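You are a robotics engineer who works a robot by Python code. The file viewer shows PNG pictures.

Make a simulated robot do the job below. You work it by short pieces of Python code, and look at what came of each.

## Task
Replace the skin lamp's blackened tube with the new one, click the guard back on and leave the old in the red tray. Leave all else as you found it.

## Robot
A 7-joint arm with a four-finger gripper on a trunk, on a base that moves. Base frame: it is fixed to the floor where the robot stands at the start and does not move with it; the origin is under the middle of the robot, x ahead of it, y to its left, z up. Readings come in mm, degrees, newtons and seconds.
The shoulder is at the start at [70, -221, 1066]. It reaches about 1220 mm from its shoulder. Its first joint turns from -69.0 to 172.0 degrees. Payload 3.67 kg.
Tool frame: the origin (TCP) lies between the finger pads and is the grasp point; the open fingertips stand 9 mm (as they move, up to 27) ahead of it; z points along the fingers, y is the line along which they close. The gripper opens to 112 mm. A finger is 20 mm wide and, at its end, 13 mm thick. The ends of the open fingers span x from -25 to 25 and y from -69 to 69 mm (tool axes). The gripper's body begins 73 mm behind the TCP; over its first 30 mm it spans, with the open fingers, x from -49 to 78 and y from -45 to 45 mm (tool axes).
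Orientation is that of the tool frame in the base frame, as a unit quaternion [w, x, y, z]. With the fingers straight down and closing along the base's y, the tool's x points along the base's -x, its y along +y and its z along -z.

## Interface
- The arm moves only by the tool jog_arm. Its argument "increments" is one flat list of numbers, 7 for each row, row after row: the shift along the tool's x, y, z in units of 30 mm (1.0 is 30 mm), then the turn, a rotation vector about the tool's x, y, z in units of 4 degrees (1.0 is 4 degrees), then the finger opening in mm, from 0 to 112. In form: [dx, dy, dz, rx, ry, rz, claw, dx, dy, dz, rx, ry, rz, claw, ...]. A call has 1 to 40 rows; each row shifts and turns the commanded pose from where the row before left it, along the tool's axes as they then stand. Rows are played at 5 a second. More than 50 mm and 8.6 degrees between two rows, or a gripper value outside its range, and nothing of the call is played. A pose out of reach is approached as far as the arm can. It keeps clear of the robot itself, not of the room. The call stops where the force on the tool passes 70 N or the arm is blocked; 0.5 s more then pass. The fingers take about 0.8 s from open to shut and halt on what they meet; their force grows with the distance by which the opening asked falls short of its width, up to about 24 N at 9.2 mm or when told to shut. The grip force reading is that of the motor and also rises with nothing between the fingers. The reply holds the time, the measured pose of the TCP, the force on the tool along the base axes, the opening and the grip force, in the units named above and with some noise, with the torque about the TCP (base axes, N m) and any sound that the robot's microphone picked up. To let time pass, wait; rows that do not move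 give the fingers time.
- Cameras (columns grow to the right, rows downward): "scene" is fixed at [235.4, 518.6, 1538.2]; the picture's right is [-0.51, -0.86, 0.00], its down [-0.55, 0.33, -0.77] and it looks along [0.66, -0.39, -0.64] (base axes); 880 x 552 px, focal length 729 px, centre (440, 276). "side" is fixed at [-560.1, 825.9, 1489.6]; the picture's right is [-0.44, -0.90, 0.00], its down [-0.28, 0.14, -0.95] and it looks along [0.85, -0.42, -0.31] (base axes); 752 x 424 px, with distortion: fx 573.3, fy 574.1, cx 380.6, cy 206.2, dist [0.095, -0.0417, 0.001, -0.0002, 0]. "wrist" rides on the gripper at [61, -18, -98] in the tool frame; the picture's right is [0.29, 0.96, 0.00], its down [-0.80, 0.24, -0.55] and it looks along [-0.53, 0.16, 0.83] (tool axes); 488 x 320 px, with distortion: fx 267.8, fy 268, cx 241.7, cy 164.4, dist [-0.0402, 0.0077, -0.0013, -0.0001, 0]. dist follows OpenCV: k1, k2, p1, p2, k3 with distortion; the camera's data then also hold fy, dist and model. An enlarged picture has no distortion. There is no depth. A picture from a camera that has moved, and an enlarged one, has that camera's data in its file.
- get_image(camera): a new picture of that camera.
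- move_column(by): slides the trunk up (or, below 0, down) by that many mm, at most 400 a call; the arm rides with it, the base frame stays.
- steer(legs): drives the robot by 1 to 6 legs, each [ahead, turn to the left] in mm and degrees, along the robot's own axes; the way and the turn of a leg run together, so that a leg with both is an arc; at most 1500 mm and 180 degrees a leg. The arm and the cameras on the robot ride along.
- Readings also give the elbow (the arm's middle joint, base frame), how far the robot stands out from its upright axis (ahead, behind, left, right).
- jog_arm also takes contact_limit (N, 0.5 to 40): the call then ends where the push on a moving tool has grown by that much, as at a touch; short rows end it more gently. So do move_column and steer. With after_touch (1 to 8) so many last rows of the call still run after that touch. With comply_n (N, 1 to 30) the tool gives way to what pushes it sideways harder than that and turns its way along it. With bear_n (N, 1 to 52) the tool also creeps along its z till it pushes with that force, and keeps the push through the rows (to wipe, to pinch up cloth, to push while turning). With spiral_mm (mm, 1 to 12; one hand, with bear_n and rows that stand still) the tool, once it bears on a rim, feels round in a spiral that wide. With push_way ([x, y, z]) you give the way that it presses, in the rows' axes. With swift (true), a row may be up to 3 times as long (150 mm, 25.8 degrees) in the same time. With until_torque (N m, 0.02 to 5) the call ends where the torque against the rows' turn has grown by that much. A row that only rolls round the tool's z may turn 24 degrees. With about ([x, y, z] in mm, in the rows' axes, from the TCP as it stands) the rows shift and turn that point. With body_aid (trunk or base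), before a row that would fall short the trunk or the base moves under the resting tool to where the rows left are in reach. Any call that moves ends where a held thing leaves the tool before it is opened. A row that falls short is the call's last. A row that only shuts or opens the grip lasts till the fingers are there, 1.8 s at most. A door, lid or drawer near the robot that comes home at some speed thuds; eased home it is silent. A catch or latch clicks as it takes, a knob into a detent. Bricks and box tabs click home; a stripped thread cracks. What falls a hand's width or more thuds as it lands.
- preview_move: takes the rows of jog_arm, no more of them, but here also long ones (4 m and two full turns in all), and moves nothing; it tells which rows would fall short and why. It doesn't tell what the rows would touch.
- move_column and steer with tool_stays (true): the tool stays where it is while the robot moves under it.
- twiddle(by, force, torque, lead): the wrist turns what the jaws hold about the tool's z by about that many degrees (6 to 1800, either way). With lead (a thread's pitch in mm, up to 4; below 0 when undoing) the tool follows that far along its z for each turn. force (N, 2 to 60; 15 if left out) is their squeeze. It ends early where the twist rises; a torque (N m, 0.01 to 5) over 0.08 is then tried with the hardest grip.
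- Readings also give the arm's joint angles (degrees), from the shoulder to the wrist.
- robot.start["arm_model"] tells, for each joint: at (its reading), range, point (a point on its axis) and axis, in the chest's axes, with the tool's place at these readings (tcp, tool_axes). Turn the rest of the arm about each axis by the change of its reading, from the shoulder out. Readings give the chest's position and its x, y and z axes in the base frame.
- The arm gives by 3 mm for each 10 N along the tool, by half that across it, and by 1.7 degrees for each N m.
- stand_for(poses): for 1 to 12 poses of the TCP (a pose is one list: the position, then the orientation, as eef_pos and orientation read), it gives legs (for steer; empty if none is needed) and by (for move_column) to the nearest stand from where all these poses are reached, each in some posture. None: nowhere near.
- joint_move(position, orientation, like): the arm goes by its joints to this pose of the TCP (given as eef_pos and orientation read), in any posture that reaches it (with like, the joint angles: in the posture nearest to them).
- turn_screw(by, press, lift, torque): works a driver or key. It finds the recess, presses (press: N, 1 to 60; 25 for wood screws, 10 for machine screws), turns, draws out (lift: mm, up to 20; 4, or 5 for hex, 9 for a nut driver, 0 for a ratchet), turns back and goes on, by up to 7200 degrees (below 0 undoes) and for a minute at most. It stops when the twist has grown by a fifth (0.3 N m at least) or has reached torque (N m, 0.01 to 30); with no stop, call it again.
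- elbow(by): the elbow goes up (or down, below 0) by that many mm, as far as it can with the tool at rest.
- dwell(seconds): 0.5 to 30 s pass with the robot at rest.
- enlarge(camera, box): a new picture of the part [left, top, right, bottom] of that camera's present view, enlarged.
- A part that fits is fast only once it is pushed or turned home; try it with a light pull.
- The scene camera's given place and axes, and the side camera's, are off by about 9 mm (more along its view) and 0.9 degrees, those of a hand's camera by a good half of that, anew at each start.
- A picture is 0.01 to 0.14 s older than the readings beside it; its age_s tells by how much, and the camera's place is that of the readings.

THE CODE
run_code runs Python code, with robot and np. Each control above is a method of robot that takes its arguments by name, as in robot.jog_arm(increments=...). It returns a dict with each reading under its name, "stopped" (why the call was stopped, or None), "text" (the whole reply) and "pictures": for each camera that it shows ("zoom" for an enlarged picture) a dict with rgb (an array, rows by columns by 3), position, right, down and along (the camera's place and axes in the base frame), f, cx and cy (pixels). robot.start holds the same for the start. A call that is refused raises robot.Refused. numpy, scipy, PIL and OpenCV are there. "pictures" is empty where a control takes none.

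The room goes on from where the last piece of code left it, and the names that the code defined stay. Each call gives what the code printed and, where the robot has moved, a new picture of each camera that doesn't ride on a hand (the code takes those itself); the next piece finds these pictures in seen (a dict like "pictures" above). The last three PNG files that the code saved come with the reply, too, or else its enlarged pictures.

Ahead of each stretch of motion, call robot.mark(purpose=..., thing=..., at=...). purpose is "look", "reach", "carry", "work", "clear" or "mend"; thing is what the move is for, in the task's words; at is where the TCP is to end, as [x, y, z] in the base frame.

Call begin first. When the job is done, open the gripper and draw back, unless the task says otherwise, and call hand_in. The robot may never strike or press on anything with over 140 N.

Request:
begin()

```text
The code runs in /workdir/runs/start0.
time_s: 0.0
eef_pos: [686.8, -257.5, 1087.2]
orientation: [0.0, 0.0, 1.0, 0.0]
wrist_force: [0.1, 0.1, 0.5]
torque: [-0.01, -0.01, -0.01]
gripper_width: 111.9
grasp_force: 0.0
joint angles: [161.6, 4.7, -0.2, 105.5, -5.3, -56.2, 1.3]
elbow: [268.4, -264.7, 1544.5]
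trunk travel left (down, up): [-514.0, 326.0]
robot x, y, heading: [2.7, -2.7, -0.1]
stands out: [741.0, 280.0, 300.0, 337.0]
chest position: [-0.1, -0.5, 1066.1]
chest axes: [[1.0, 0.0, -0.0002], [0.0, 1.0, 0.0003], [0.0002, -0.0003, 1.0]]
at 0 s; pictures: scene, side
```

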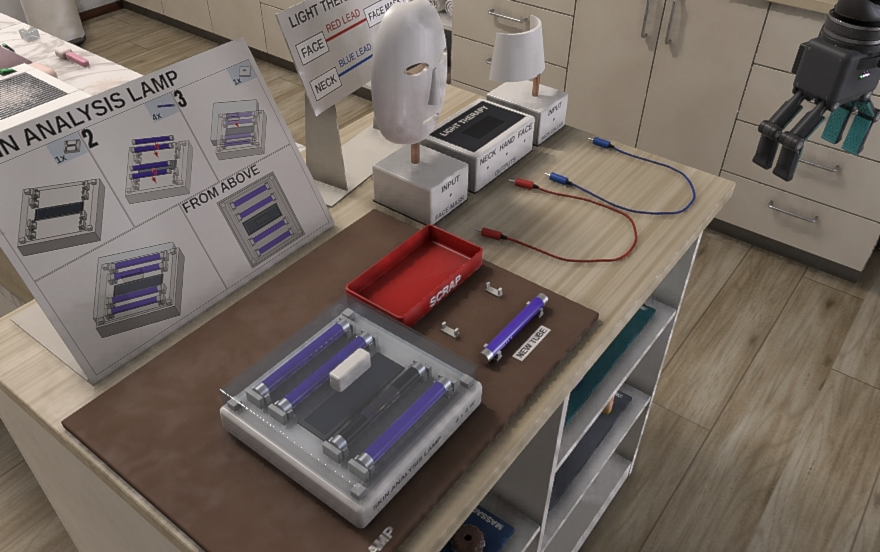

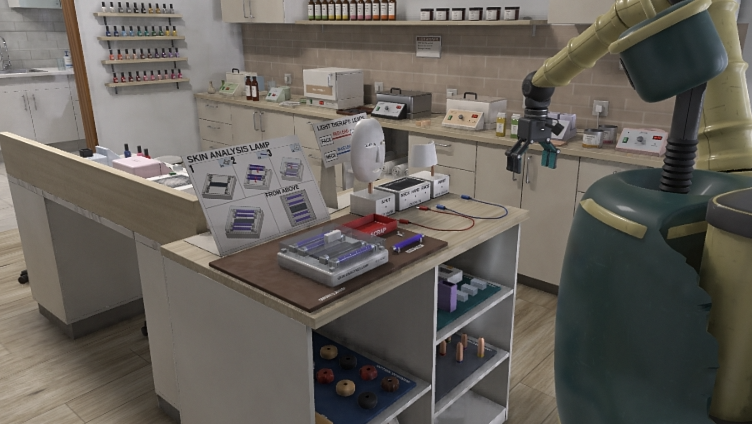

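```python
from PIL import Image
print(robot.start.keys())
print(robot.start['arm_model'])
def sv(p,name):
    Image.fromarray(p['rgb']).save(name)
Z={}
def zoom(cam,box,name):
    r=robot.enlarge(camera=cam,box=box)
    p=r['pictures']['zoom']; Z[name]=p; sv(p,name+'.png')
    print(name,p['rgb'].shape,{k:v for k,v in p.items() if k!='rgb'})
    return p
zoom('scene',[200,290,500,540],'a')
zoom('scene',[0,30,340,390],'b')
zoom('scene',[400,250,580,380],'c')
```

```text
dict_keys(['stopped', 'text', 'time_s', 'eef_pos', 'orientation', 'wrist_force', 'torque', 'gripper_width', 'grasp_force', 'joint angles', 'elbow', 'trunk travel left (down, up)', 'robot x, y, heading', 'stands out', 'chest position', 'chest axes', 'pictures', 'arm_model'])
{'at': [161.64, 4.7, -0.18, 105.51, -5.31, -56.18, 1.3], 'range': [[-66.0, 170.0], [-23.0, 147.0], [-147.0, 147.0], [2.0, 144.0], [-164.0, 164.0], [-115.0, 115.0], [-172.0, 172.0]], 'point': [[69.8, -135.8, 0.1], [69.8, -221.2, 0.2], [118.8, -233.9, 147.7], [267.7, -263.7, 480.5], [415.6, -263.8, 425.3], [686.7, -257.6, 243.6], [686.7, -257.7, 188.6]], 'axis': [[0.0, -1.0, 0.0003], [0.9491, -0.0001, -0.3149], [0.3138, -0.0817, 0.946], [0.0288, 0.9967, 0.0765], [0.8306, 0.0187, -0.5566], [0.0228, -0.9997, 0.0003], [0.0001, -0.0003, -1.0]], 'slides': [False, False, False, False, False, False, False], 'tcp': [686.7, -257.7, 22.1], 'tool_axes': [[-1.0, -0.0001, -0.0001], [-0.0001, 1.0, -0.0003], [0.0001, -0.0003, -1.0]]}
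a (552, 880, 3) {'position': array([ 235.4,  518.6, 1538.2]), 'right': array([-0.5117, -0.8591,  0.    ]), 'down': array([-0.5531,  0.3295, -0.7652]), 'along': array([ 0.6574, -0.3916, -0.6438]), 'f': 1610.0, 'cx': 638.7, 'cy': -30.9, 'age_s': 0.076}
b (552, 880, 3) {'position': array([ 235.4,  518.6, 1538.2]), 'right': array([-0.5117, -0.8591,  0.    ]), 'down': array([-0.5531,  0.3295, -0.7652]), 'along': array([ 0.6574, -0.3916, -0.6438]), 'f': 1118.0, 'cx': 674.7, 'cy': 377.2, 'age_s': 0.076}
c (552, 880, 3) {'position': array([ 235.4,  518.6, 1538.2]), 'right': array([-0.5117, -0.8591,  0.    ]), 'down': array([-0.5531,  0.3295, -0.7652]), 'along': array([ 0.6574, -0.3916, -0.6438]), 'f': 3096.1, 'cx': 227.7, 'cy': 110.4, 'age_s': 0.076}
at 0 s; pictures: a.png, b.png, c.png
```

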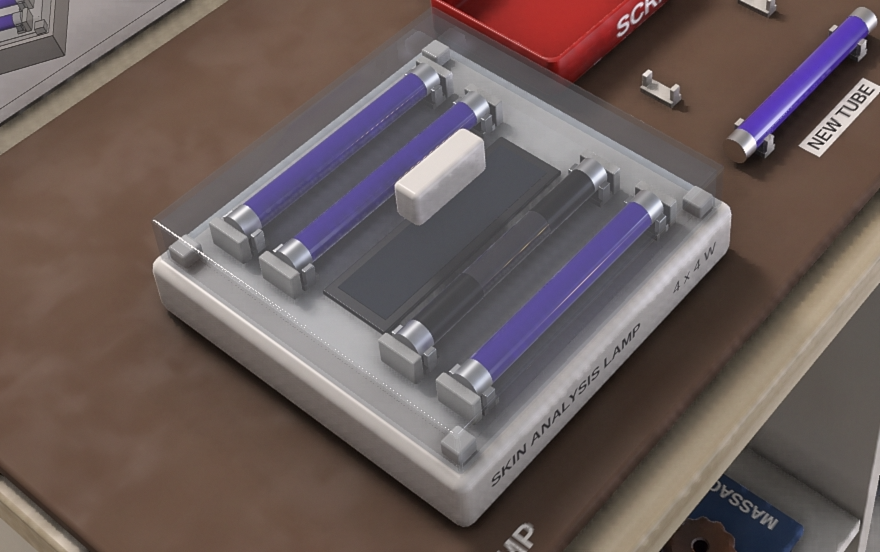

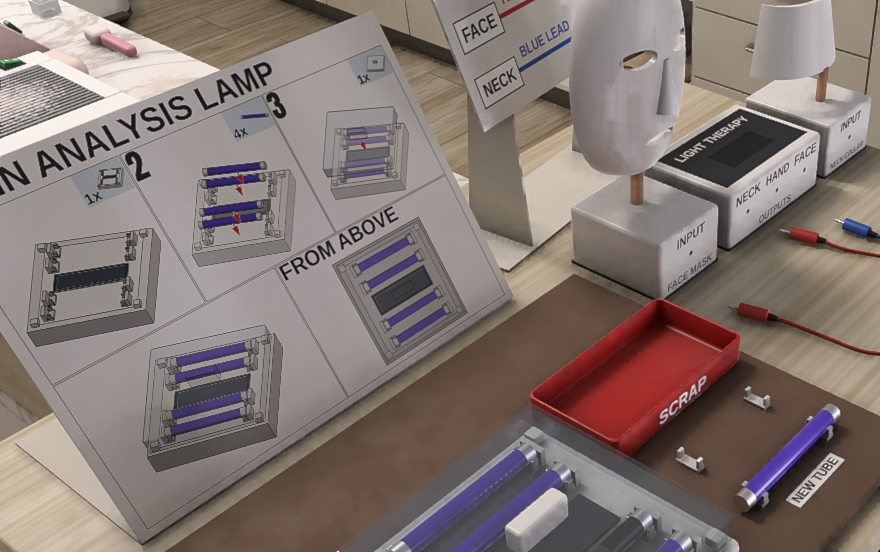

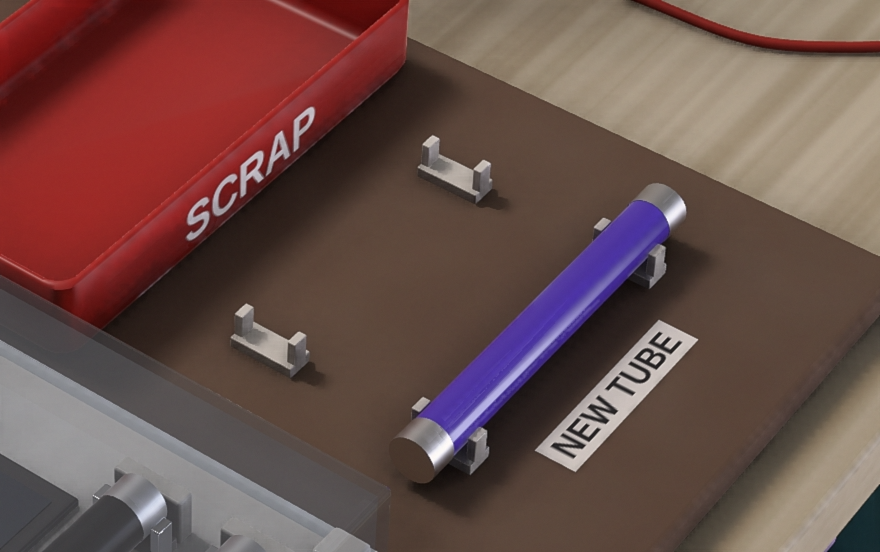

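```python
zoom('side',[265,205,435,300],'s1')
zoom('scene',[300,405,420,520],'d')
zoom('scene',[370,330,500,420],'e')
```

```text
s1 (421, 752, 3) {'position': array([-560.1,  825.9, 1489.6]), 'right': array([-0.4414, -0.8973,  0.    ]), 'down': array([-0.2782,  0.1368, -0.9507]), 'along': array([ 0.8531, -0.4196, -0.31  ]), 'f': 2543.5, 'cx': 510.8, 'cy': 5.8, 'age_s': 0.079}
d (552, 880, 3) {'position': array([ 235.4,  518.6, 1538.2]), 'right': array([-0.5117, -0.8591,  0.    ]), 'down': array([-0.5531,  0.3295, -0.7652]), 'along': array([ 0.6574, -0.3916, -0.6438]), 'f': 3499.9, 'cx': 824.0, 'cy': -619.2, 'age_s': 0.076}
e (552, 880, 3) {'position': array([ 235.4,  518.6, 1538.2]), 'right': array([-0.5117, -0.8591,  0.    ]), 'down': array([-0.5531,  0.3295, -0.7652]), 'along': array([ 0.6574, -0.3916, -0.6438]), 'f': 4472.1, 'cx': 470.7, 'cy': -331.2, 'age_s': 0.076}
at 0 s; pictures: s1.png, d.png, e.png
```

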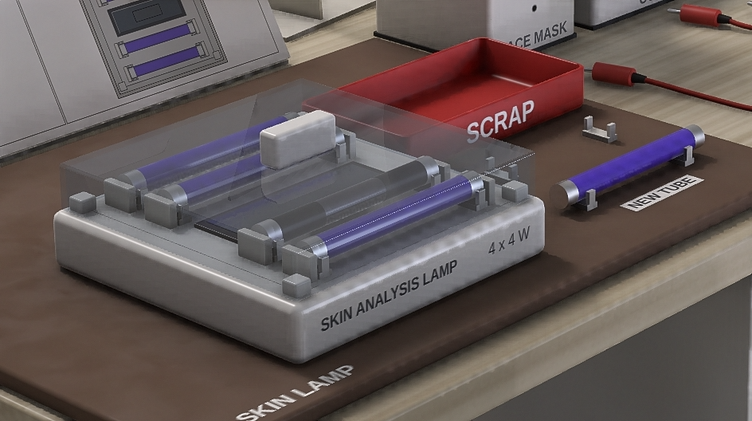

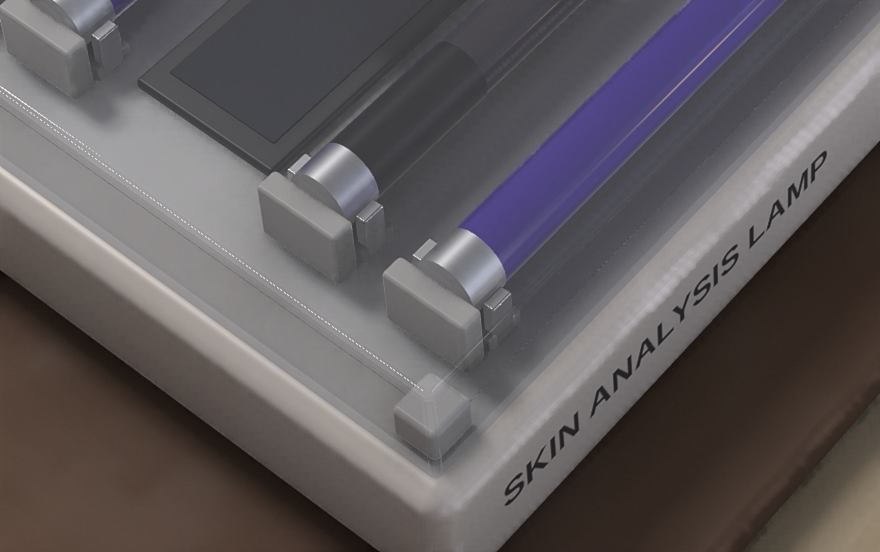

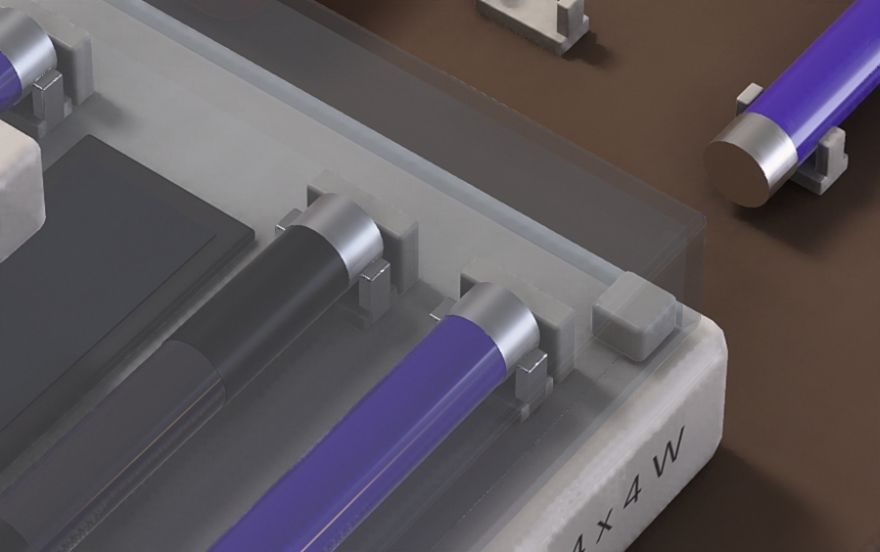

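```python
zoom('scene',[10,120,200,265],'f')
zoom('scene',[80,230,200,345],'g')
r=robot.get_image(camera='wrist'); sv(r['pictures']['wrist'],'w.png')
print({k:v for k,v in r['pictures']['wrist'].items() if k!='rgb'})
```

```text
f (552, 880, 3) {'position': array([ 235.4,  518.6, 1538.2]), 'right': array([-0.5117, -0.8591,  0.    ]), 'down': array([-0.5531,  0.3295, -0.7652]), 'along': array([ 0.6574, -0.3916, -0.6438]), 'f': 2775.8, 'cx': 1675.0, 'cy': 593.9, 'age_s': 0.076}
g (552, 880, 3) {'position': array([ 235.4,  518.6, 1538.2]), 'right': array([-0.5117, -0.8591,  0.    ]), 'down': array([-0.5531,  0.3295, -0.7652]), 'along': array([ 0.6574, -0.3916, -0.6438]), 'f': 3499.9, 'cx': 1880.0, 'cy': 220.8, 'age_s': 0.076}
{'position': array([ 625.7, -276.5, 1186. ]), 'right': array([-0.2893,  0.9573,  0.001 ]), 'down': array([0.7969, 0.2403, 0.5543]), 'along': array([ 0.5303,  0.1612, -0.8323]), 'f': 267.8, 'cx': 241.7, 'cy': 164.4, 'fy': 268.0, 'dist': array([-0.0402,  0.0077, -0.0013, -0.0001,  0.    ]), 'model': 'radial', 'age_s': 0.09}
at 0 s; pictures: f.png, g.png, w.png
```

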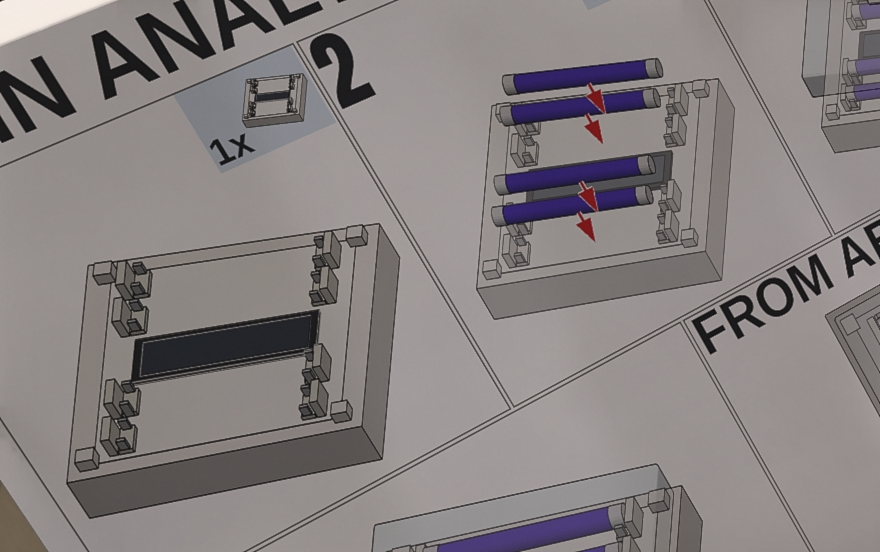

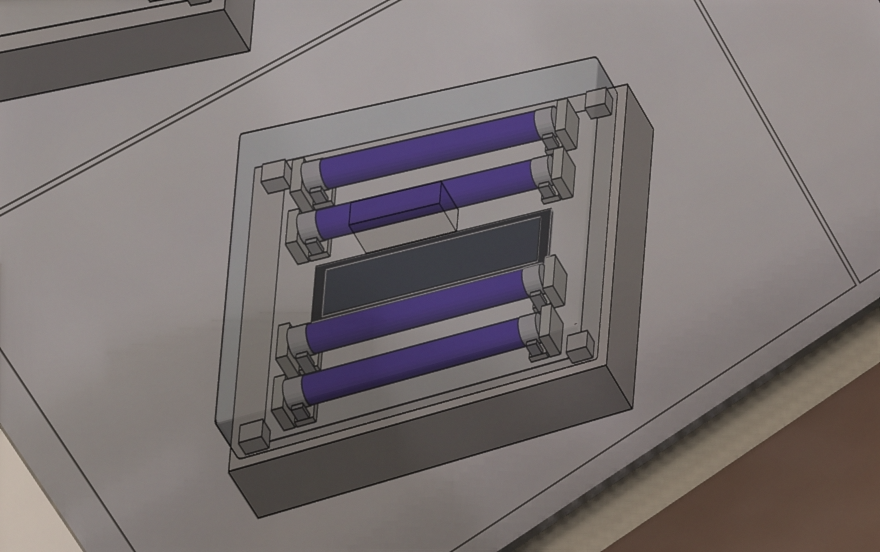

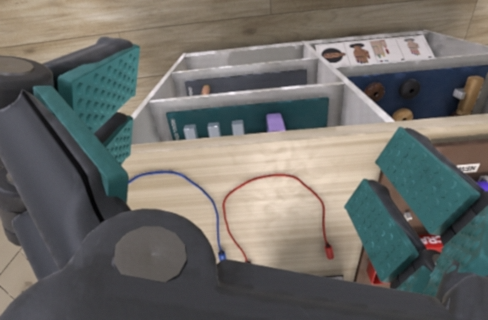

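```python
import cv2
from scipy.spatial.transform import Rotation as Rot
np.set_printoptions(precision=2,suppress=True,linewidth=150)
def ray(p,u,v):
    if 'dist' in p and p['dist'] is not None:
        K=np.array([[p['f'],0,p['cx']],[0,p.get('fy',p['f']),p['cy']],[0,0,1]])
        x,y=cv2.undistortPoints(np.array([[[u,v]]],float),K,np.array(p['dist'],float))[0,0]
    else:
        x,y=(u-p['cx'])/p['f'],(v-p['cy'])/p['f']
    d=np.array(p['right'])*x+np.array(p['down'])*y+np.array(p['along'])
    return np.array(p['position'],float),d/np.linalg.norm(d)
def tri(obs):
    A=np.zeros((3,3));b=np.zeros(3);rs=[ray(*o) for o in obs]
    for o,d in rs:
        M=np.eye(3)-np.outer(d,d);A+=M;b+=M@o
    X=np.linalg.solve(A,b)
    return X,[round(float(np.linalg.norm(np.cross(X-o,d))),1) for o,d in rs]
def onz(p,u,v,z):
    o,d=ray(p,u,v);return o+d*(z-o[2])/d[2]
def proj(p,X):
    X=np.atleast_2d(X)-p['position']
    c=np.c_[X@p['right'],X@p['down'],X@p['along']]
    if 'dist' in p and p['dist'] is not None:
        K=np.array([[p['f'],0,p['cx']],[0,p.get('fy',p['f']),p['cy']],[0,0,1]])
        return cv2.projectPoints(c,np.zeros(3),np.zeros(3),K,np.array(p['dist'],float))[0][:,0]
    return np.c_[p['cx']+p['f']*c[:,0]/c[:,2],p['cy']+p['f']*c[:,1]/c[:,2]]
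a,s1,c=Z['a'],Z['s1'],Z['c']
for n,o in dict(blkL=[(a,184,245),(s1,82,197)],blkN=[(a,459,437),(s1,296,280)],blkR=[(a,699,196),(s1,515,186)],
   knob=[(a,440,162),(s1,297,123)],newnear=[(c,413,457),(s1,559,195)],newfar=[(c,663,207),(s1,697,137)],
   guardL=[(a,153,220),(s1,60,166)],guardR=[(a,722,163),(s1,535,151)],guardF=[(a,434,10),(s1,292,78)],
   baseN=[(a,468,526),(s1,301,363)],trayR=[(Z['b'],739,335),(s1,583,66)],trayF=[(Z['b'],660,299),(s1,481,38)],trayL=[(Z['b'],531,397),(s1,303,103)],
   lab1=[(c,536,449),(s1,620,206)],lab2=[(c,575,471),(s1,640,212)],lab3=[(c,697,340),(s1,702,181)],lab4=[(c,660,321),(s1,683,175)]).items():
    print(n,*tri(o))
zoom('side',[150,120,540,340],'s2')
zoom('scene',[40,300,400,552],'h')
```

```text
blkL [799.06 442.03 918.76] [2.9, 2.9]
blkN [629.97 373.44 919.54] [2.5, 2.5]
blkR [695.47 207.11 920.56] [1.4, 1.4]
knob [746.47 324.56 962.99] [1.7, 1.7]
newnear [736.77 156.4  890.35] [1.5, 1.5]
newfar [787.51  28.64 889.3 ] [1.8, 1.8]
guardL [804.25 452.46 938.36] [2.7, 2.7]
guardR [692.32 195.75 941.85] [1.6, 1.6]
guardF [872.01 274.66 942.88] [2.1, 2.1]
baseN [611.41 380.07 879.39] [3.5, 3.5]
trayR [901.68  52.2  906.72] [0.7, 0.7]
trayF [987.59  87.62 906.53] [0.6, 0.6]
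trayL [921.04 252.43 905.92] [1.4, 1.4]
lab1 [730.68 116.64 877.91] [1.5, 1.5]
lab2 [718.06 110.44 877.14] [2.5, 2.5]
lab3 [742.66  49.55 878.6 ] [0.7, 0.7]
lab4 [753.98  56.19 880.13] [0.2, 0.2]
s2 (421, 752, 3) {'position': array([-560.1,  825.9, 1489.6]), 'right': array([-0.44, -0.9 ,  0.  ]), 'down': array([-0.28,  0.14, -0.95]), 'along': array([ 0.85, -0.42, -0.31]), 'f': 1102.4, 'cx': 442.3, 'cy': 165.1, 'age_s': 0.079}
h (552, 880, 3) {'position': array([ 235.4,  518.6, 1538.2]), 'right': array([-0.51, -0.86,  0.  ]), 'down': array([-0.55,  0.33, -0.77]), 'along': array([ 0.66, -0.39, -0.64]), 'f': 1597.2, 'cx': 921.9, 'cy': -52.6, 'age_s': 0.076}
at 0 s; pictures: s2.png, h.png
```

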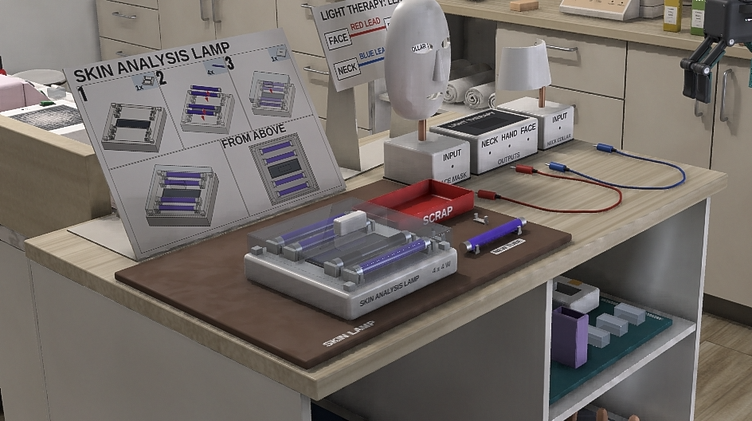

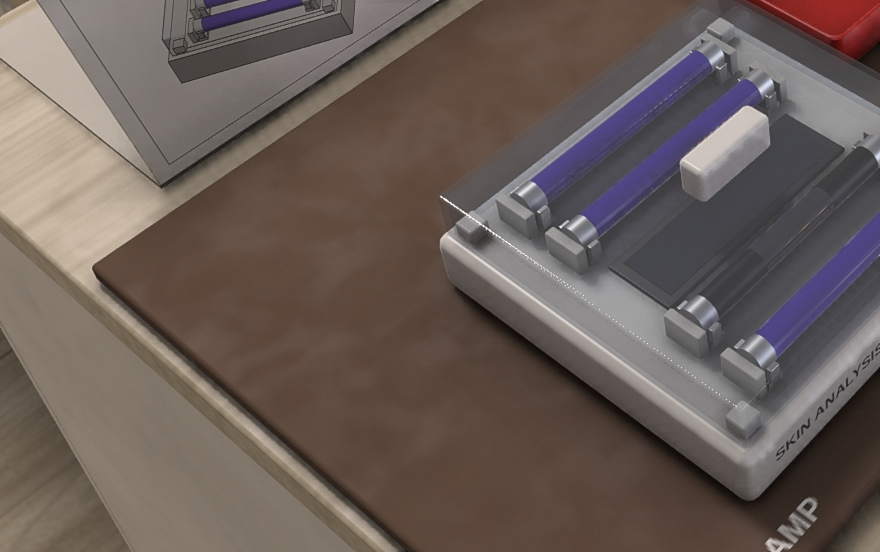

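```python
sc=robot.get_image(camera='scene')['pictures']['scene']; sd=robot.get_image(camera='side')['pictures']['side']
sc0,sd0=sc,sd
th=np.radians(21.7); V=np.array([np.cos(th),np.sin(th),0]); U=np.array([np.sin(th),-np.cos(th),0]); C0=np.array([747.,324.5,0])
def ortho(p,z,ur,vr,s=1.0,C=None,grid=50,UV=None):
    C=C0 if C is None else C
    U_,V_=(U,V) if UV is None else UV
    us=np.arange(ur[0],ur[1],1/s);vs=np.arange(vr[1],vr[0],-1/s)
    uu,vv=np.meshgrid(us,vs)
    X=C[None,:]*[1,1,0]+uu.reshape(-1,1)*U_+vv.reshape(-1,1)*V_+[0,0,z]
    q=proj(p,X).reshape(uu.shape+(2,)).astype(np.float32)
    im=cv2.remap(p['rgb'],q[...,0],q[...,1],cv2.INTER_CUBIC).copy()
    if grid:
        ov=im.copy()
        for g in range(int(np.ceil(ur[0]/grid)*grid),int(ur[1]),grid):
            x=int(round((g-ur[0])*s));cv2.line(ov,(x,0),(x,im.shape[0]),(0,255,0),1);cv2.putText(im,str(g),(x+2,10),0,0.35,(255,255,0));cv2.putText(ov,str(g),(x+2,10),0,0.35,(255,255,0))
        for g in range(int(np.ceil(vr[0]/grid)*grid),int(vr[1]),grid):
            y=int(round((vr[1]-g)*s));cv2.line(ov,(0,y),(im.shape[1],y),(0,255,0),1);cv2.putText(im,str(g),(0,y-2),0,0.35,(255,255,0));cv2.putText(ov,str(g),(0,y-2),0,0.35,(255,255,0))
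        im=cv2.addWeighted(im,0.7,ov,0.3,0)
    return im
Image.fromarray(ortho(sc,878,(-400,800),(-250,450),0.9)).save('o1.png')
Image.fromarray(ortho(Z['s2'],878,(-400,800),(-250,450),0.9)).save('o2.png')
```

```text
at 0 s; pictures: o1.png, o2.png
```

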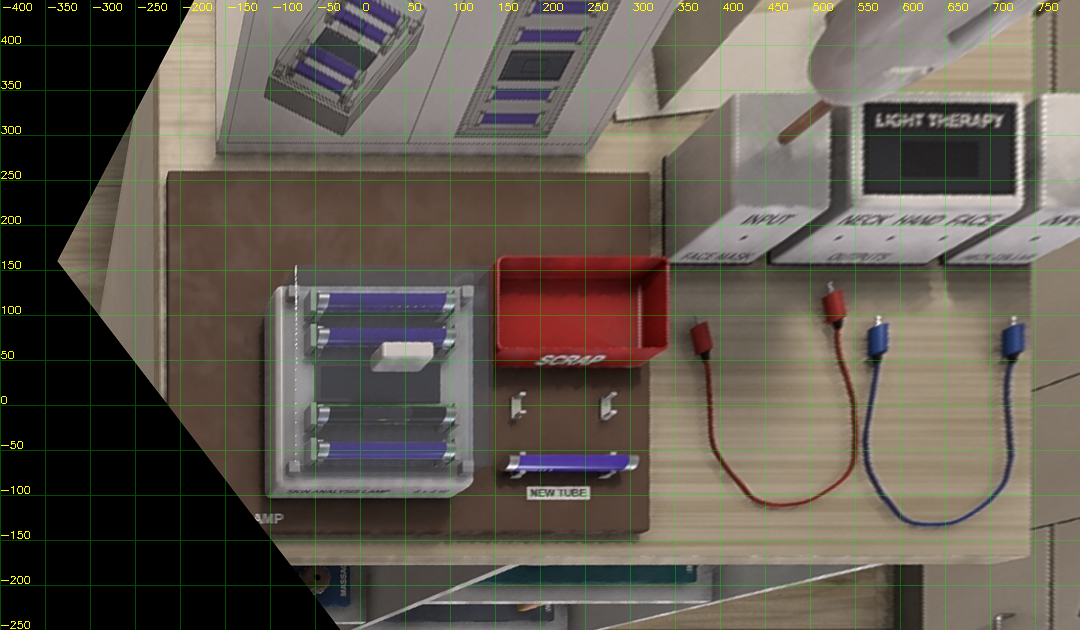

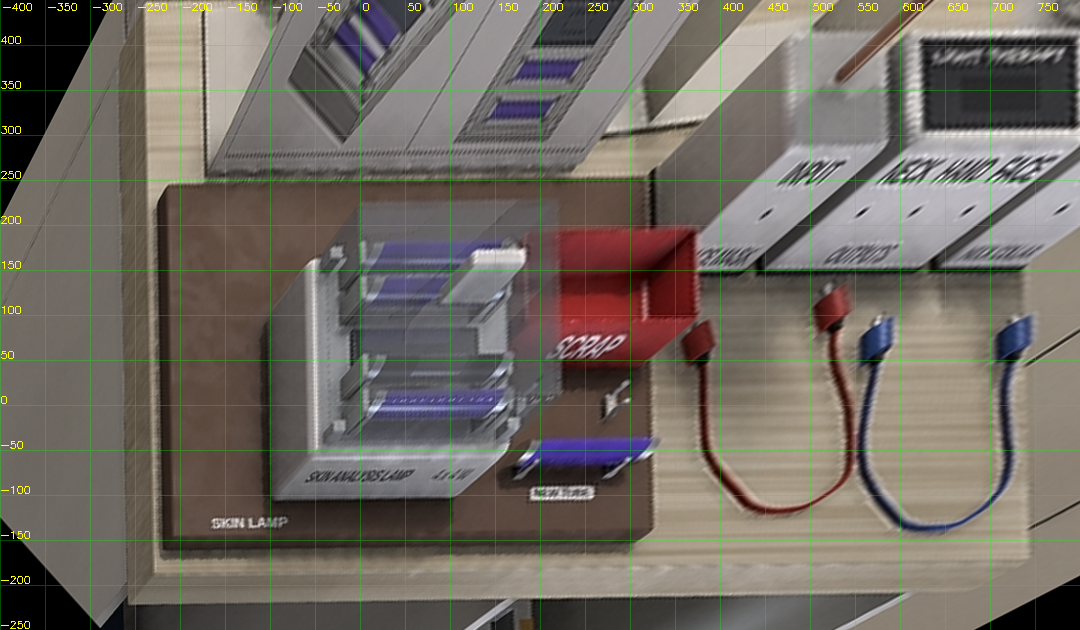

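```python
def W(u,v,z): return C0*[1,1,0]+u*U+v*V+np.array([0,0,z])
def quat(R): q=Rot.from_matrix(R).as_quat(); return [float(q[3]),float(q[0]),float(q[1]),float(q[2])]
def Rq(q): return Rot.from_quat([q[1],q[2],q[3],q[0]]).as_matrix()
RA=np.c_[U,-V,[0,0,-1]]; RB=np.c_[-U,V,[0,0,-1]]
print(np.linalg.det(RA),np.linalg.det(RB))
def rows_from(p0,R0,poses):
    out=[];p,R=np.array(p0,float),R0
    for (p1,R1,g) in poses:
        d=R.T@(np.array(p1)-p)/30; w=np.degrees(Rot.from_matrix(R.T@R1).as_rotvec())/4
        out+=[*map(float,d),*map(float,w),float(g)];p,R=np.array(p1,float),R1
    return out
st=robot.start;p0=np.array(st['eef_pos']);R0=Rq(st['orientation'])
for R in (RA,RB):
    pts=[W(0,0,1070),W(0,0,970),W(0,0,1040),W(410,-65,1040),W(410,-65,935),W(410,-65,1000),W(0,-37,1000),W(0,-37,940),W(0,-37,1000),W(222,90,1000),W(222,90,910),W(229,-75,990),W(229,-75,910)]
    print(robot.stand_for(poses=[[*map(float,p),*quat(R)] for p in pts[1:]])['text'])
    print(robot.preview_move(increments=rows_from(p0,R0,[(p,R,50) for p in pts]))['text'])
zoom('scene',[720,0,880,200],'gr')
zoom('side',[480,70,600,190],'gr2')
zoom('scene',[470,170,720,340],'ld')
```

```text
1.0 1.0
legs: [[150.0, 0.0]]
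by: 0.0
every row is in reach
legs: [[150.0, 0.0]]
by: 0.0
every row is in reach
gr (552, 880, 3) {'position': array([ 235.4,  518.6, 1538.2]), 'right': array([-0.51, -0.86,  0.  ]), 'down': array([-0.55,  0.33, -0.77]), 'along': array([ 0.66, -0.39, -0.64]), 'f': 2012.5, 'cx': -334.4, 'cy': 761.8, 'age_s': 0.076}
gr2 (421, 752, 3) {'position': array([-560.1,  825.9, 1489.6]), 'right': array([-0.44, -0.9 ,  0.  ]), 'down': array([-0.28,  0.14, -0.95]), 'along': array([ 0.85, -0.42, -0.31]), 'f': 2025.9, 'cx': -181.4, 'cy': 477.1, 'age_s': 0.079}
ld (552, 880, 3) {'position': array([ 235.4,  518.6, 1538.2]), 'right': array([-0.51, -0.86,  0.  ]), 'down': array([-0.55,  0.33, -0.77]), 'along': array([ 0.66, -0.39, -0.64]), 'f': 2367.6, 'cx': -63.3, 'cy': 344.2, 'age_s': 0.076}
at 0 s; pictures: scene, side, gr.png, gr2.png, ld.png
```

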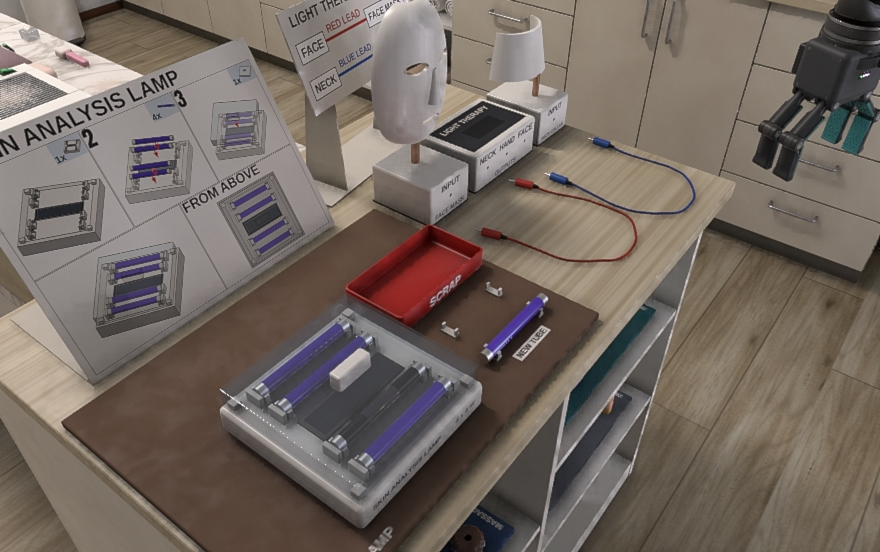

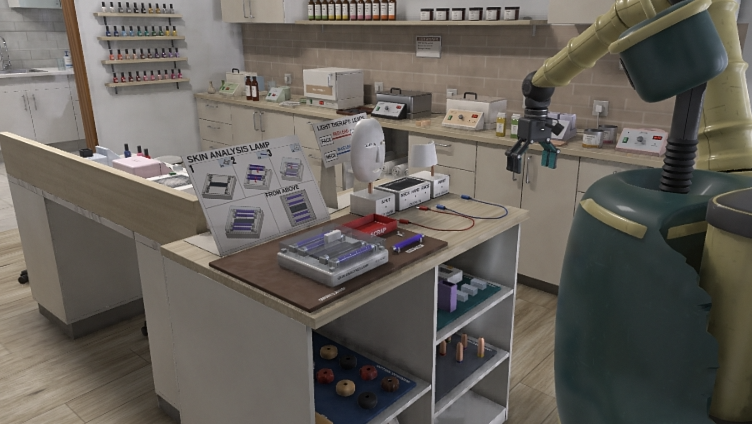

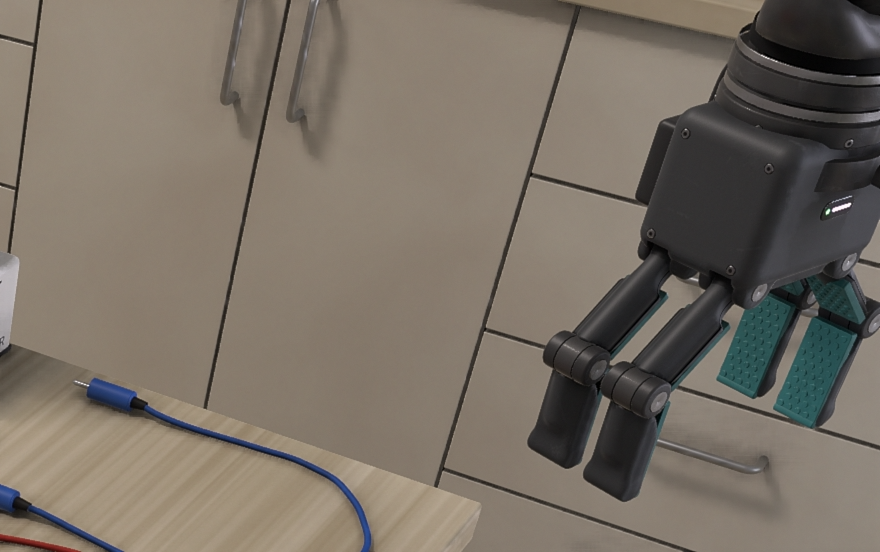

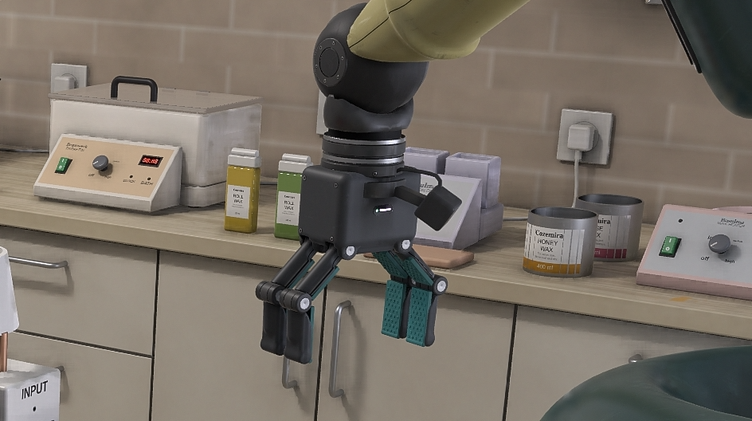

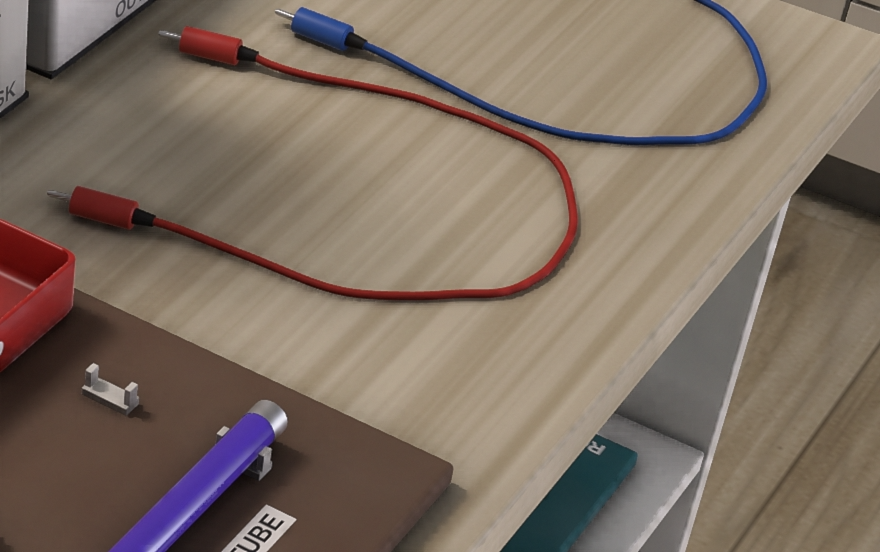

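```python
from scipy.spatial.transform import Slerp
LOG={}
def zq(cam,box,name=None):
    p=robot.enlarge(camera=cam,box=[float(b) for b in box])['pictures']['zoom']
    if name: Z[name]=p; sv(p,name+'.png')
    return p
def zat(cam,X,mag,name=None):
    base={'scene':sc0,'side':sd0}[cam]; q=proj(base,X)[0]; h,w=base['rgb'].shape[:2]
    hw,hh=w/mag/2,h/mag/2; q[0]=np.clip(q[0],hw,w-hw); q[1]=np.clip(q[1],hh,h-hh)
    return zq(cam,[q[0]-hw,q[1]-hh,q[0]+hw,q[1]+hh],name)
Z['w0']=zq('wrist',[0,0,488,320]); LOG['w0']=robot.start
S=robot.start
def L(X): d=np.array(X)-C0*[1,1,0]; return np.array([d@U,d@V,d[2]])
def show(r):
    global S; S=r
    R=Rq(r['orientation'])
    print('t',r['time_s'],'pos',r['eef_pos'],'uvz',L(r['eef_pos']),'rot(u,v,z)',np.c_[U,V,[0,0,1]].T@np.degrees(Rot.from_matrix(R@RA.T).as_rotvec()),'F',r['wrist_force'],'T',r['torque'],'w',r['gripper_width'],'gf',r['grasp_force'],'stopped',r['stopped'])
    for l in r['text'].split('\n'):
        if not l.startswith(('time_s','eef_pos','orientation','wrist_force','torque','gripper_width','grasp_force','chest','stands out','robot x')): print('   ',l)
def path(pts,R1=None,g=None,vmax=45,blend=30,p0=None,R0=None,g0=None,gspan=(0,1),rspan=(0,1),nmin=2):
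    p0=np.array(S['eef_pos']) if p0 is None else p0; R0=Rq(S['orientation']) if R0 is None else R0
    R1=R0 if R1 is None else R1
    P=[p0]+[np.array(p,float) for p in pts]; D=[P[0]]
    for i in range(1,len(P)-1):
        a,b,c=P[i-1],P[i],P[i+1]; la,lc=np.linalg.norm(a-b),np.linalg.norm(c-b)
        bl=blend[i-1] if hasattr(blend,'__len__') else blend
        A=b+(a-b)/la*min(bl,la*0.5 if i>1 else la); Cc=b+(c-b)/lc*min(bl,lc*0.5 if i<len(P)-2 else lc)
        for t in np.linspace(0,1,15): D.append((1-t)**2*A+2*t*(1-t)*b+t*t*Cc)
    D.append(P[-1]); D=np.array(D); s=np.r_[0,np.cumsum(np.linalg.norm(np.diff(D,axis=0),axis=1))]
    ang=np.degrees(np.linalg.norm(Rot.from_matrix(R0.T@R1).as_rotvec()))
    e=0.25; k=1/(1-e)
    n=max(nmin,int(np.ceil(max(s[-1]*k/vmax,ang*k/8.3/(rspan[1]-rspan[0])))))
    t=np.arange(1,n+1)/n
    f=np.where(t<e,k*t*t/(2*e),np.where(t>1-e,1-k*(1-t)**2/(2*e),k*(t-e/2)))
    sl=Slerp([0,1],Rot.from_matrix([R0,R1])); g0=G if g0 is None else g0; g=g0 if g is None else g
    poses=[]
    for fi in f:
        p=np.array([np.interp(fi*s[-1],s,D[:,j]) for j in range(3)])
        fr=np.clip((fi-rspan[0])/(rspan[1]-rspan[0]),0,1); fg=np.clip((fi-gspan[0])/(gspan[1]-gspan[0]),0,1)
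        poses.append((p,sl(fr).as_matrix(),g0+(g-g0)*fg))
    return rows_from(p0,R0,poses)
G=112
def run(rows,**kw):
    global G
    r=robot.jog_arm(increments=rows,**kw); G=rows[-1]; show(r); return r
robot.mark(purpose='reach',thing='guard',at=[float(x) for x in W(0,0,972)])
r=run(path([W(120,-40,1070)],RA,112))
LOG['w1']=r; zq('wrist',[0,0,488,320],'w1')
print(Z['w1']['rgb'].shape,Z['w1']['f'])
```

```text
t 4.1 pos [754.1, 196.0, 1070.4] uvz [ 122.02  -40.92 1070.4 ] rot(u,v,z) [0.09 0.06 0.06] F [-0.2, -0.8, -0.4] T [-0.02, -0.02, -0.04] w 111.9 gf 0.0 stopped None
    joint angles: [138.4, -7.0, 43.1, 76.3, -24.5, -69.1, -64.3]
    elbow: [430.2, -131.1, 1432.0]
    joints allow a turn about the tool's z of: [50.0, -130.0]
    trunk travel left (down, up): [-514.0, 326.0]
(321, 488, 3) 257.1
at 4 s; pictures: scene, side, w1.png
```

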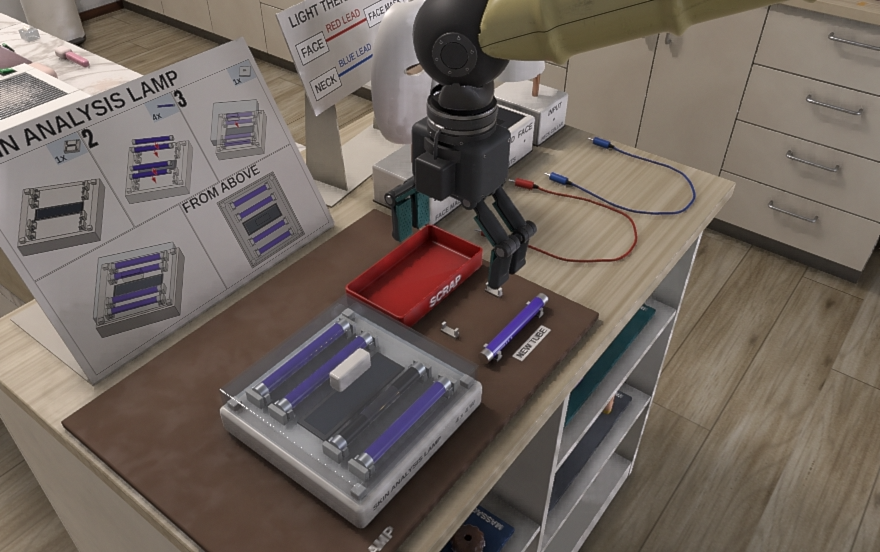

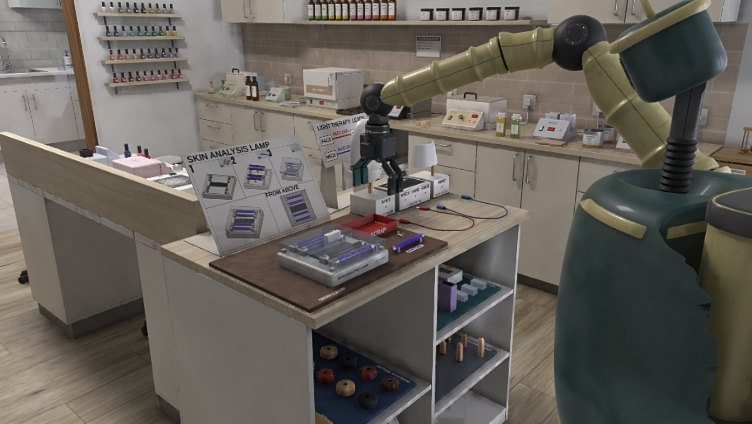

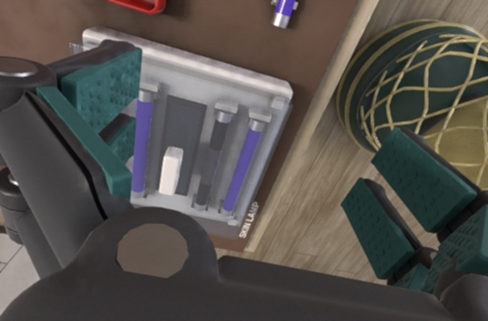

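```python
def up(name,k=2):
    im=Image.fromarray(Z[name]['rgb']); im.resize((im.width*k,im.height*k),Image.LANCZOS).save(name+'.png')
zq('wrist',[100,70,320,240],'w1z'); up('w1z')
zat('scene',np.array(S['eef_pos'])+[0,0,35],3.6,'g1a')
zat('side',np.array(S['eef_pos'])+[0,0,35],6,'g1b')
Z['w1t']=zq('wrist',[100,0,330,130])
```

```text
at 4 s; pictures: w1z.png, g1a.png, g1b.png
```

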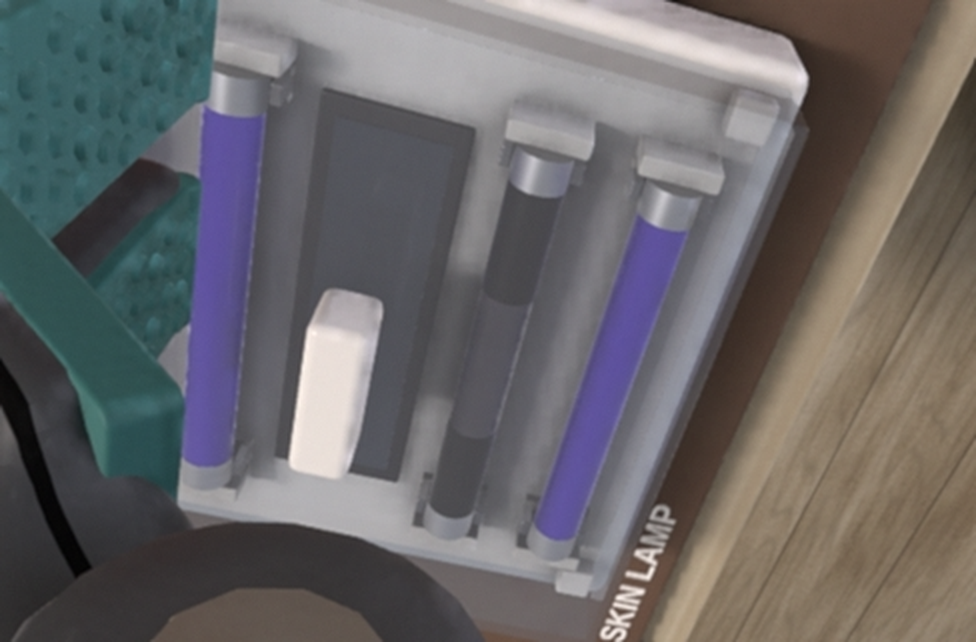

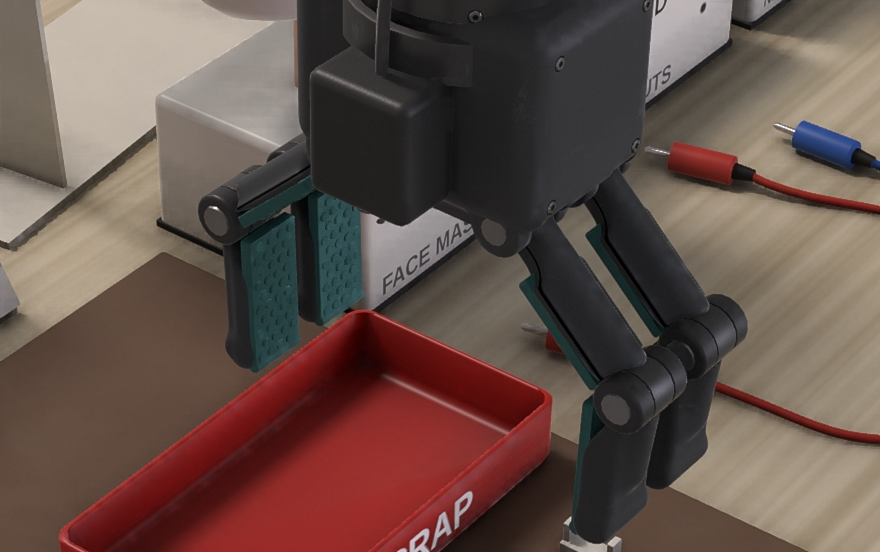

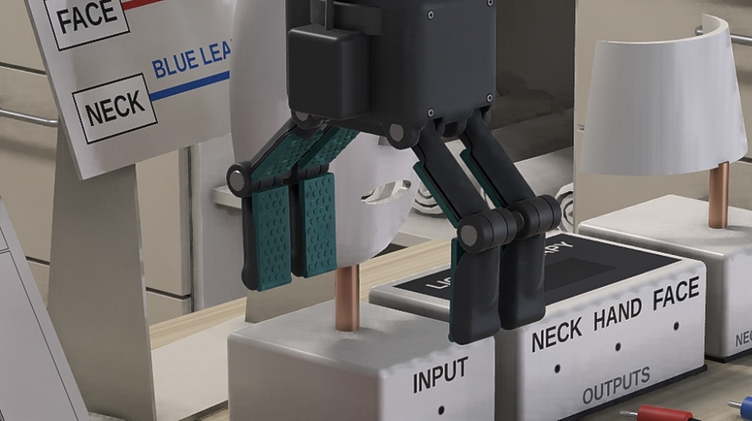

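```python
def T(r,X): return Rq(r['orientation']).T@(X-np.array(r['eef_pos']))
ga,gb=Z['g1a'],Z['g1b']
for n,o in dict(kn_far=[(ga,215,221),(gb,236,181)],kn_near=[(ga,615,409),(gb,469,235)],root_near=[(ga,493,234),(gb,397,132)],
   tip1=[(ga,256,372),(gb,259,291)],tip2=[(ga,299,343),(gb,291,281)],tip3=[(ga,323,326),(gb,306,276)],scr1=[(ga,551,207),(gb,431,113)],scr2=[(ga,636,145),(gb,489,98)],scr3=[(ga,560,64),(gb,430,15)]).items():
    X,e=tri(o);print(n,T(S,X),e)
ga,gb=Z['gr'],Z['gr2']
for n,o in dict(kn=[(ga,659,401),(gb,303,303)],root1=[(ga,759,294),(gb,350,251)],root2=[(ga,849,263),(gb,406,244)]).items():
    X,e=tri(o);print(n,T(robot.start,X),e)
w=Z['w1z']
for n,o in dict(knob=[(a,440,162),(s1,297,123),(w,331/2,400/2)],blkR=[(a,699,196),(s1,515,186),(w,749/2,124/2)],blkN=[(a,459,437),(s1,296,280),(w,572/2,585/2)],
   winFR=[(Z['e'],91,135),(w,324/2,90/2)],winNR=[(Z['e'],254,231),(w,474/2,128/2)],winNL=[(Z['d'],270,168),(w,399/2,480/2)]).items():
    X,e=tri(o);print(n,L(X),e,L(tri([o[0],o[-1]])[0]))
```

```text
kn_far [-26.04 -61.08 -42.6 ] [0.2, 0.2]
kn_near [-30.    79.77 -44.22] [0.5, 0.5]
root_near [-29.32  38.64 -81.65] [0.3, 0.3]
tip1 [-25.86 -47.86   5.84] [0.3, 0.3]
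tip2 [ -7.98 -45.58   4.59] [0.6, 0.6]
tip3 [  2.26 -45.25   4.24] [0.1, 0.1]
scr1 [-20.82  50.45 -90.3 ] [0.2, 0.2]
scr2 [ 15.6   51.88 -91.  ] [0.3, 0.3]
scr3 [ -21.07   50.63 -132.44] [0.4, 0.4]
kn [ 51.48  82.3  -48.84] [0.3, 0.3]
root1 [ 52.57  41.79 -85.3 ] [0.2, 0.2]
root2 [ 54.25 -11.75 -85.94] [0.6, 0.6]
knob [  7.42   5.38 955.49] [3.8, 3.7, 4.1] [  6.39   5.85 951.15]
blkR [ 99.  -85.6 913.3] [3.9, 3.1, 2.8] [ 98.97 -86.01 908.52]
blkN [-83.74 -86.86 913.63] [4.1, 3.2, 2.9] [-85.47 -86.63 910.14]
winFR [ 72.51  27.62 901.54] [2.0, 2.0] [ 72.51  27.62 901.54]
winNR [ 73.19 -13.93 900.95] [2.3, 2.3] [ 73.19 -13.93 900.95]
winNL [-60.73 -15.44 902.91] [3.5, 3.5] [-60.73 -15.44 902.91]
at 4 s; pictures: none, as the robot has not moved
```

```python
Z['w1f']=zq('wrist',[300,100,488,280]); Z['w1g']=zq('wrist',[0,20,200,220])
robot.mark(purpose='reach',thing='guard',at=[float(x) for x in W(4,7,966)])
r=run(path([W(4,7,1035),W(4,7,1000)],RA,44,vmax=35,blend=40,gspan=(0,0.8)))
LOG['w2']=r
zq('wrist',[0,0,488,320],'w2');up('w2')
zat('scene',np.array(S['eef_pos'])+[0,0,10],3.6,'g2a')
zat('side',np.array(S['eef_pos'])+[0,0,5],6,'g2b')
```

```text
t 5.8 pos [752.7, 324.0, 999.3] uvz [  2.57   5.11 999.3 ] rot(u,v,z) [-0.32  0.06 -0.1 ] F [-0.2, -0.4, 0.5] T [0.01, 0.01, -0.03] w 44.3 gf 0.2 stopped None
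    joint angles: [128.7, -17.8, 46.9, 63.4, -27.7, -70.7, -58.1]
    elbow: [467.1, -36.8, 1351.8]
    joints allow a turn about the tool's z of: [0.0, -130.0]
    trunk travel left (down, up): [-514.0, 326.0]
at 6 s; pictures: scene, side, w2.png, g2a.png, g2b.png
```

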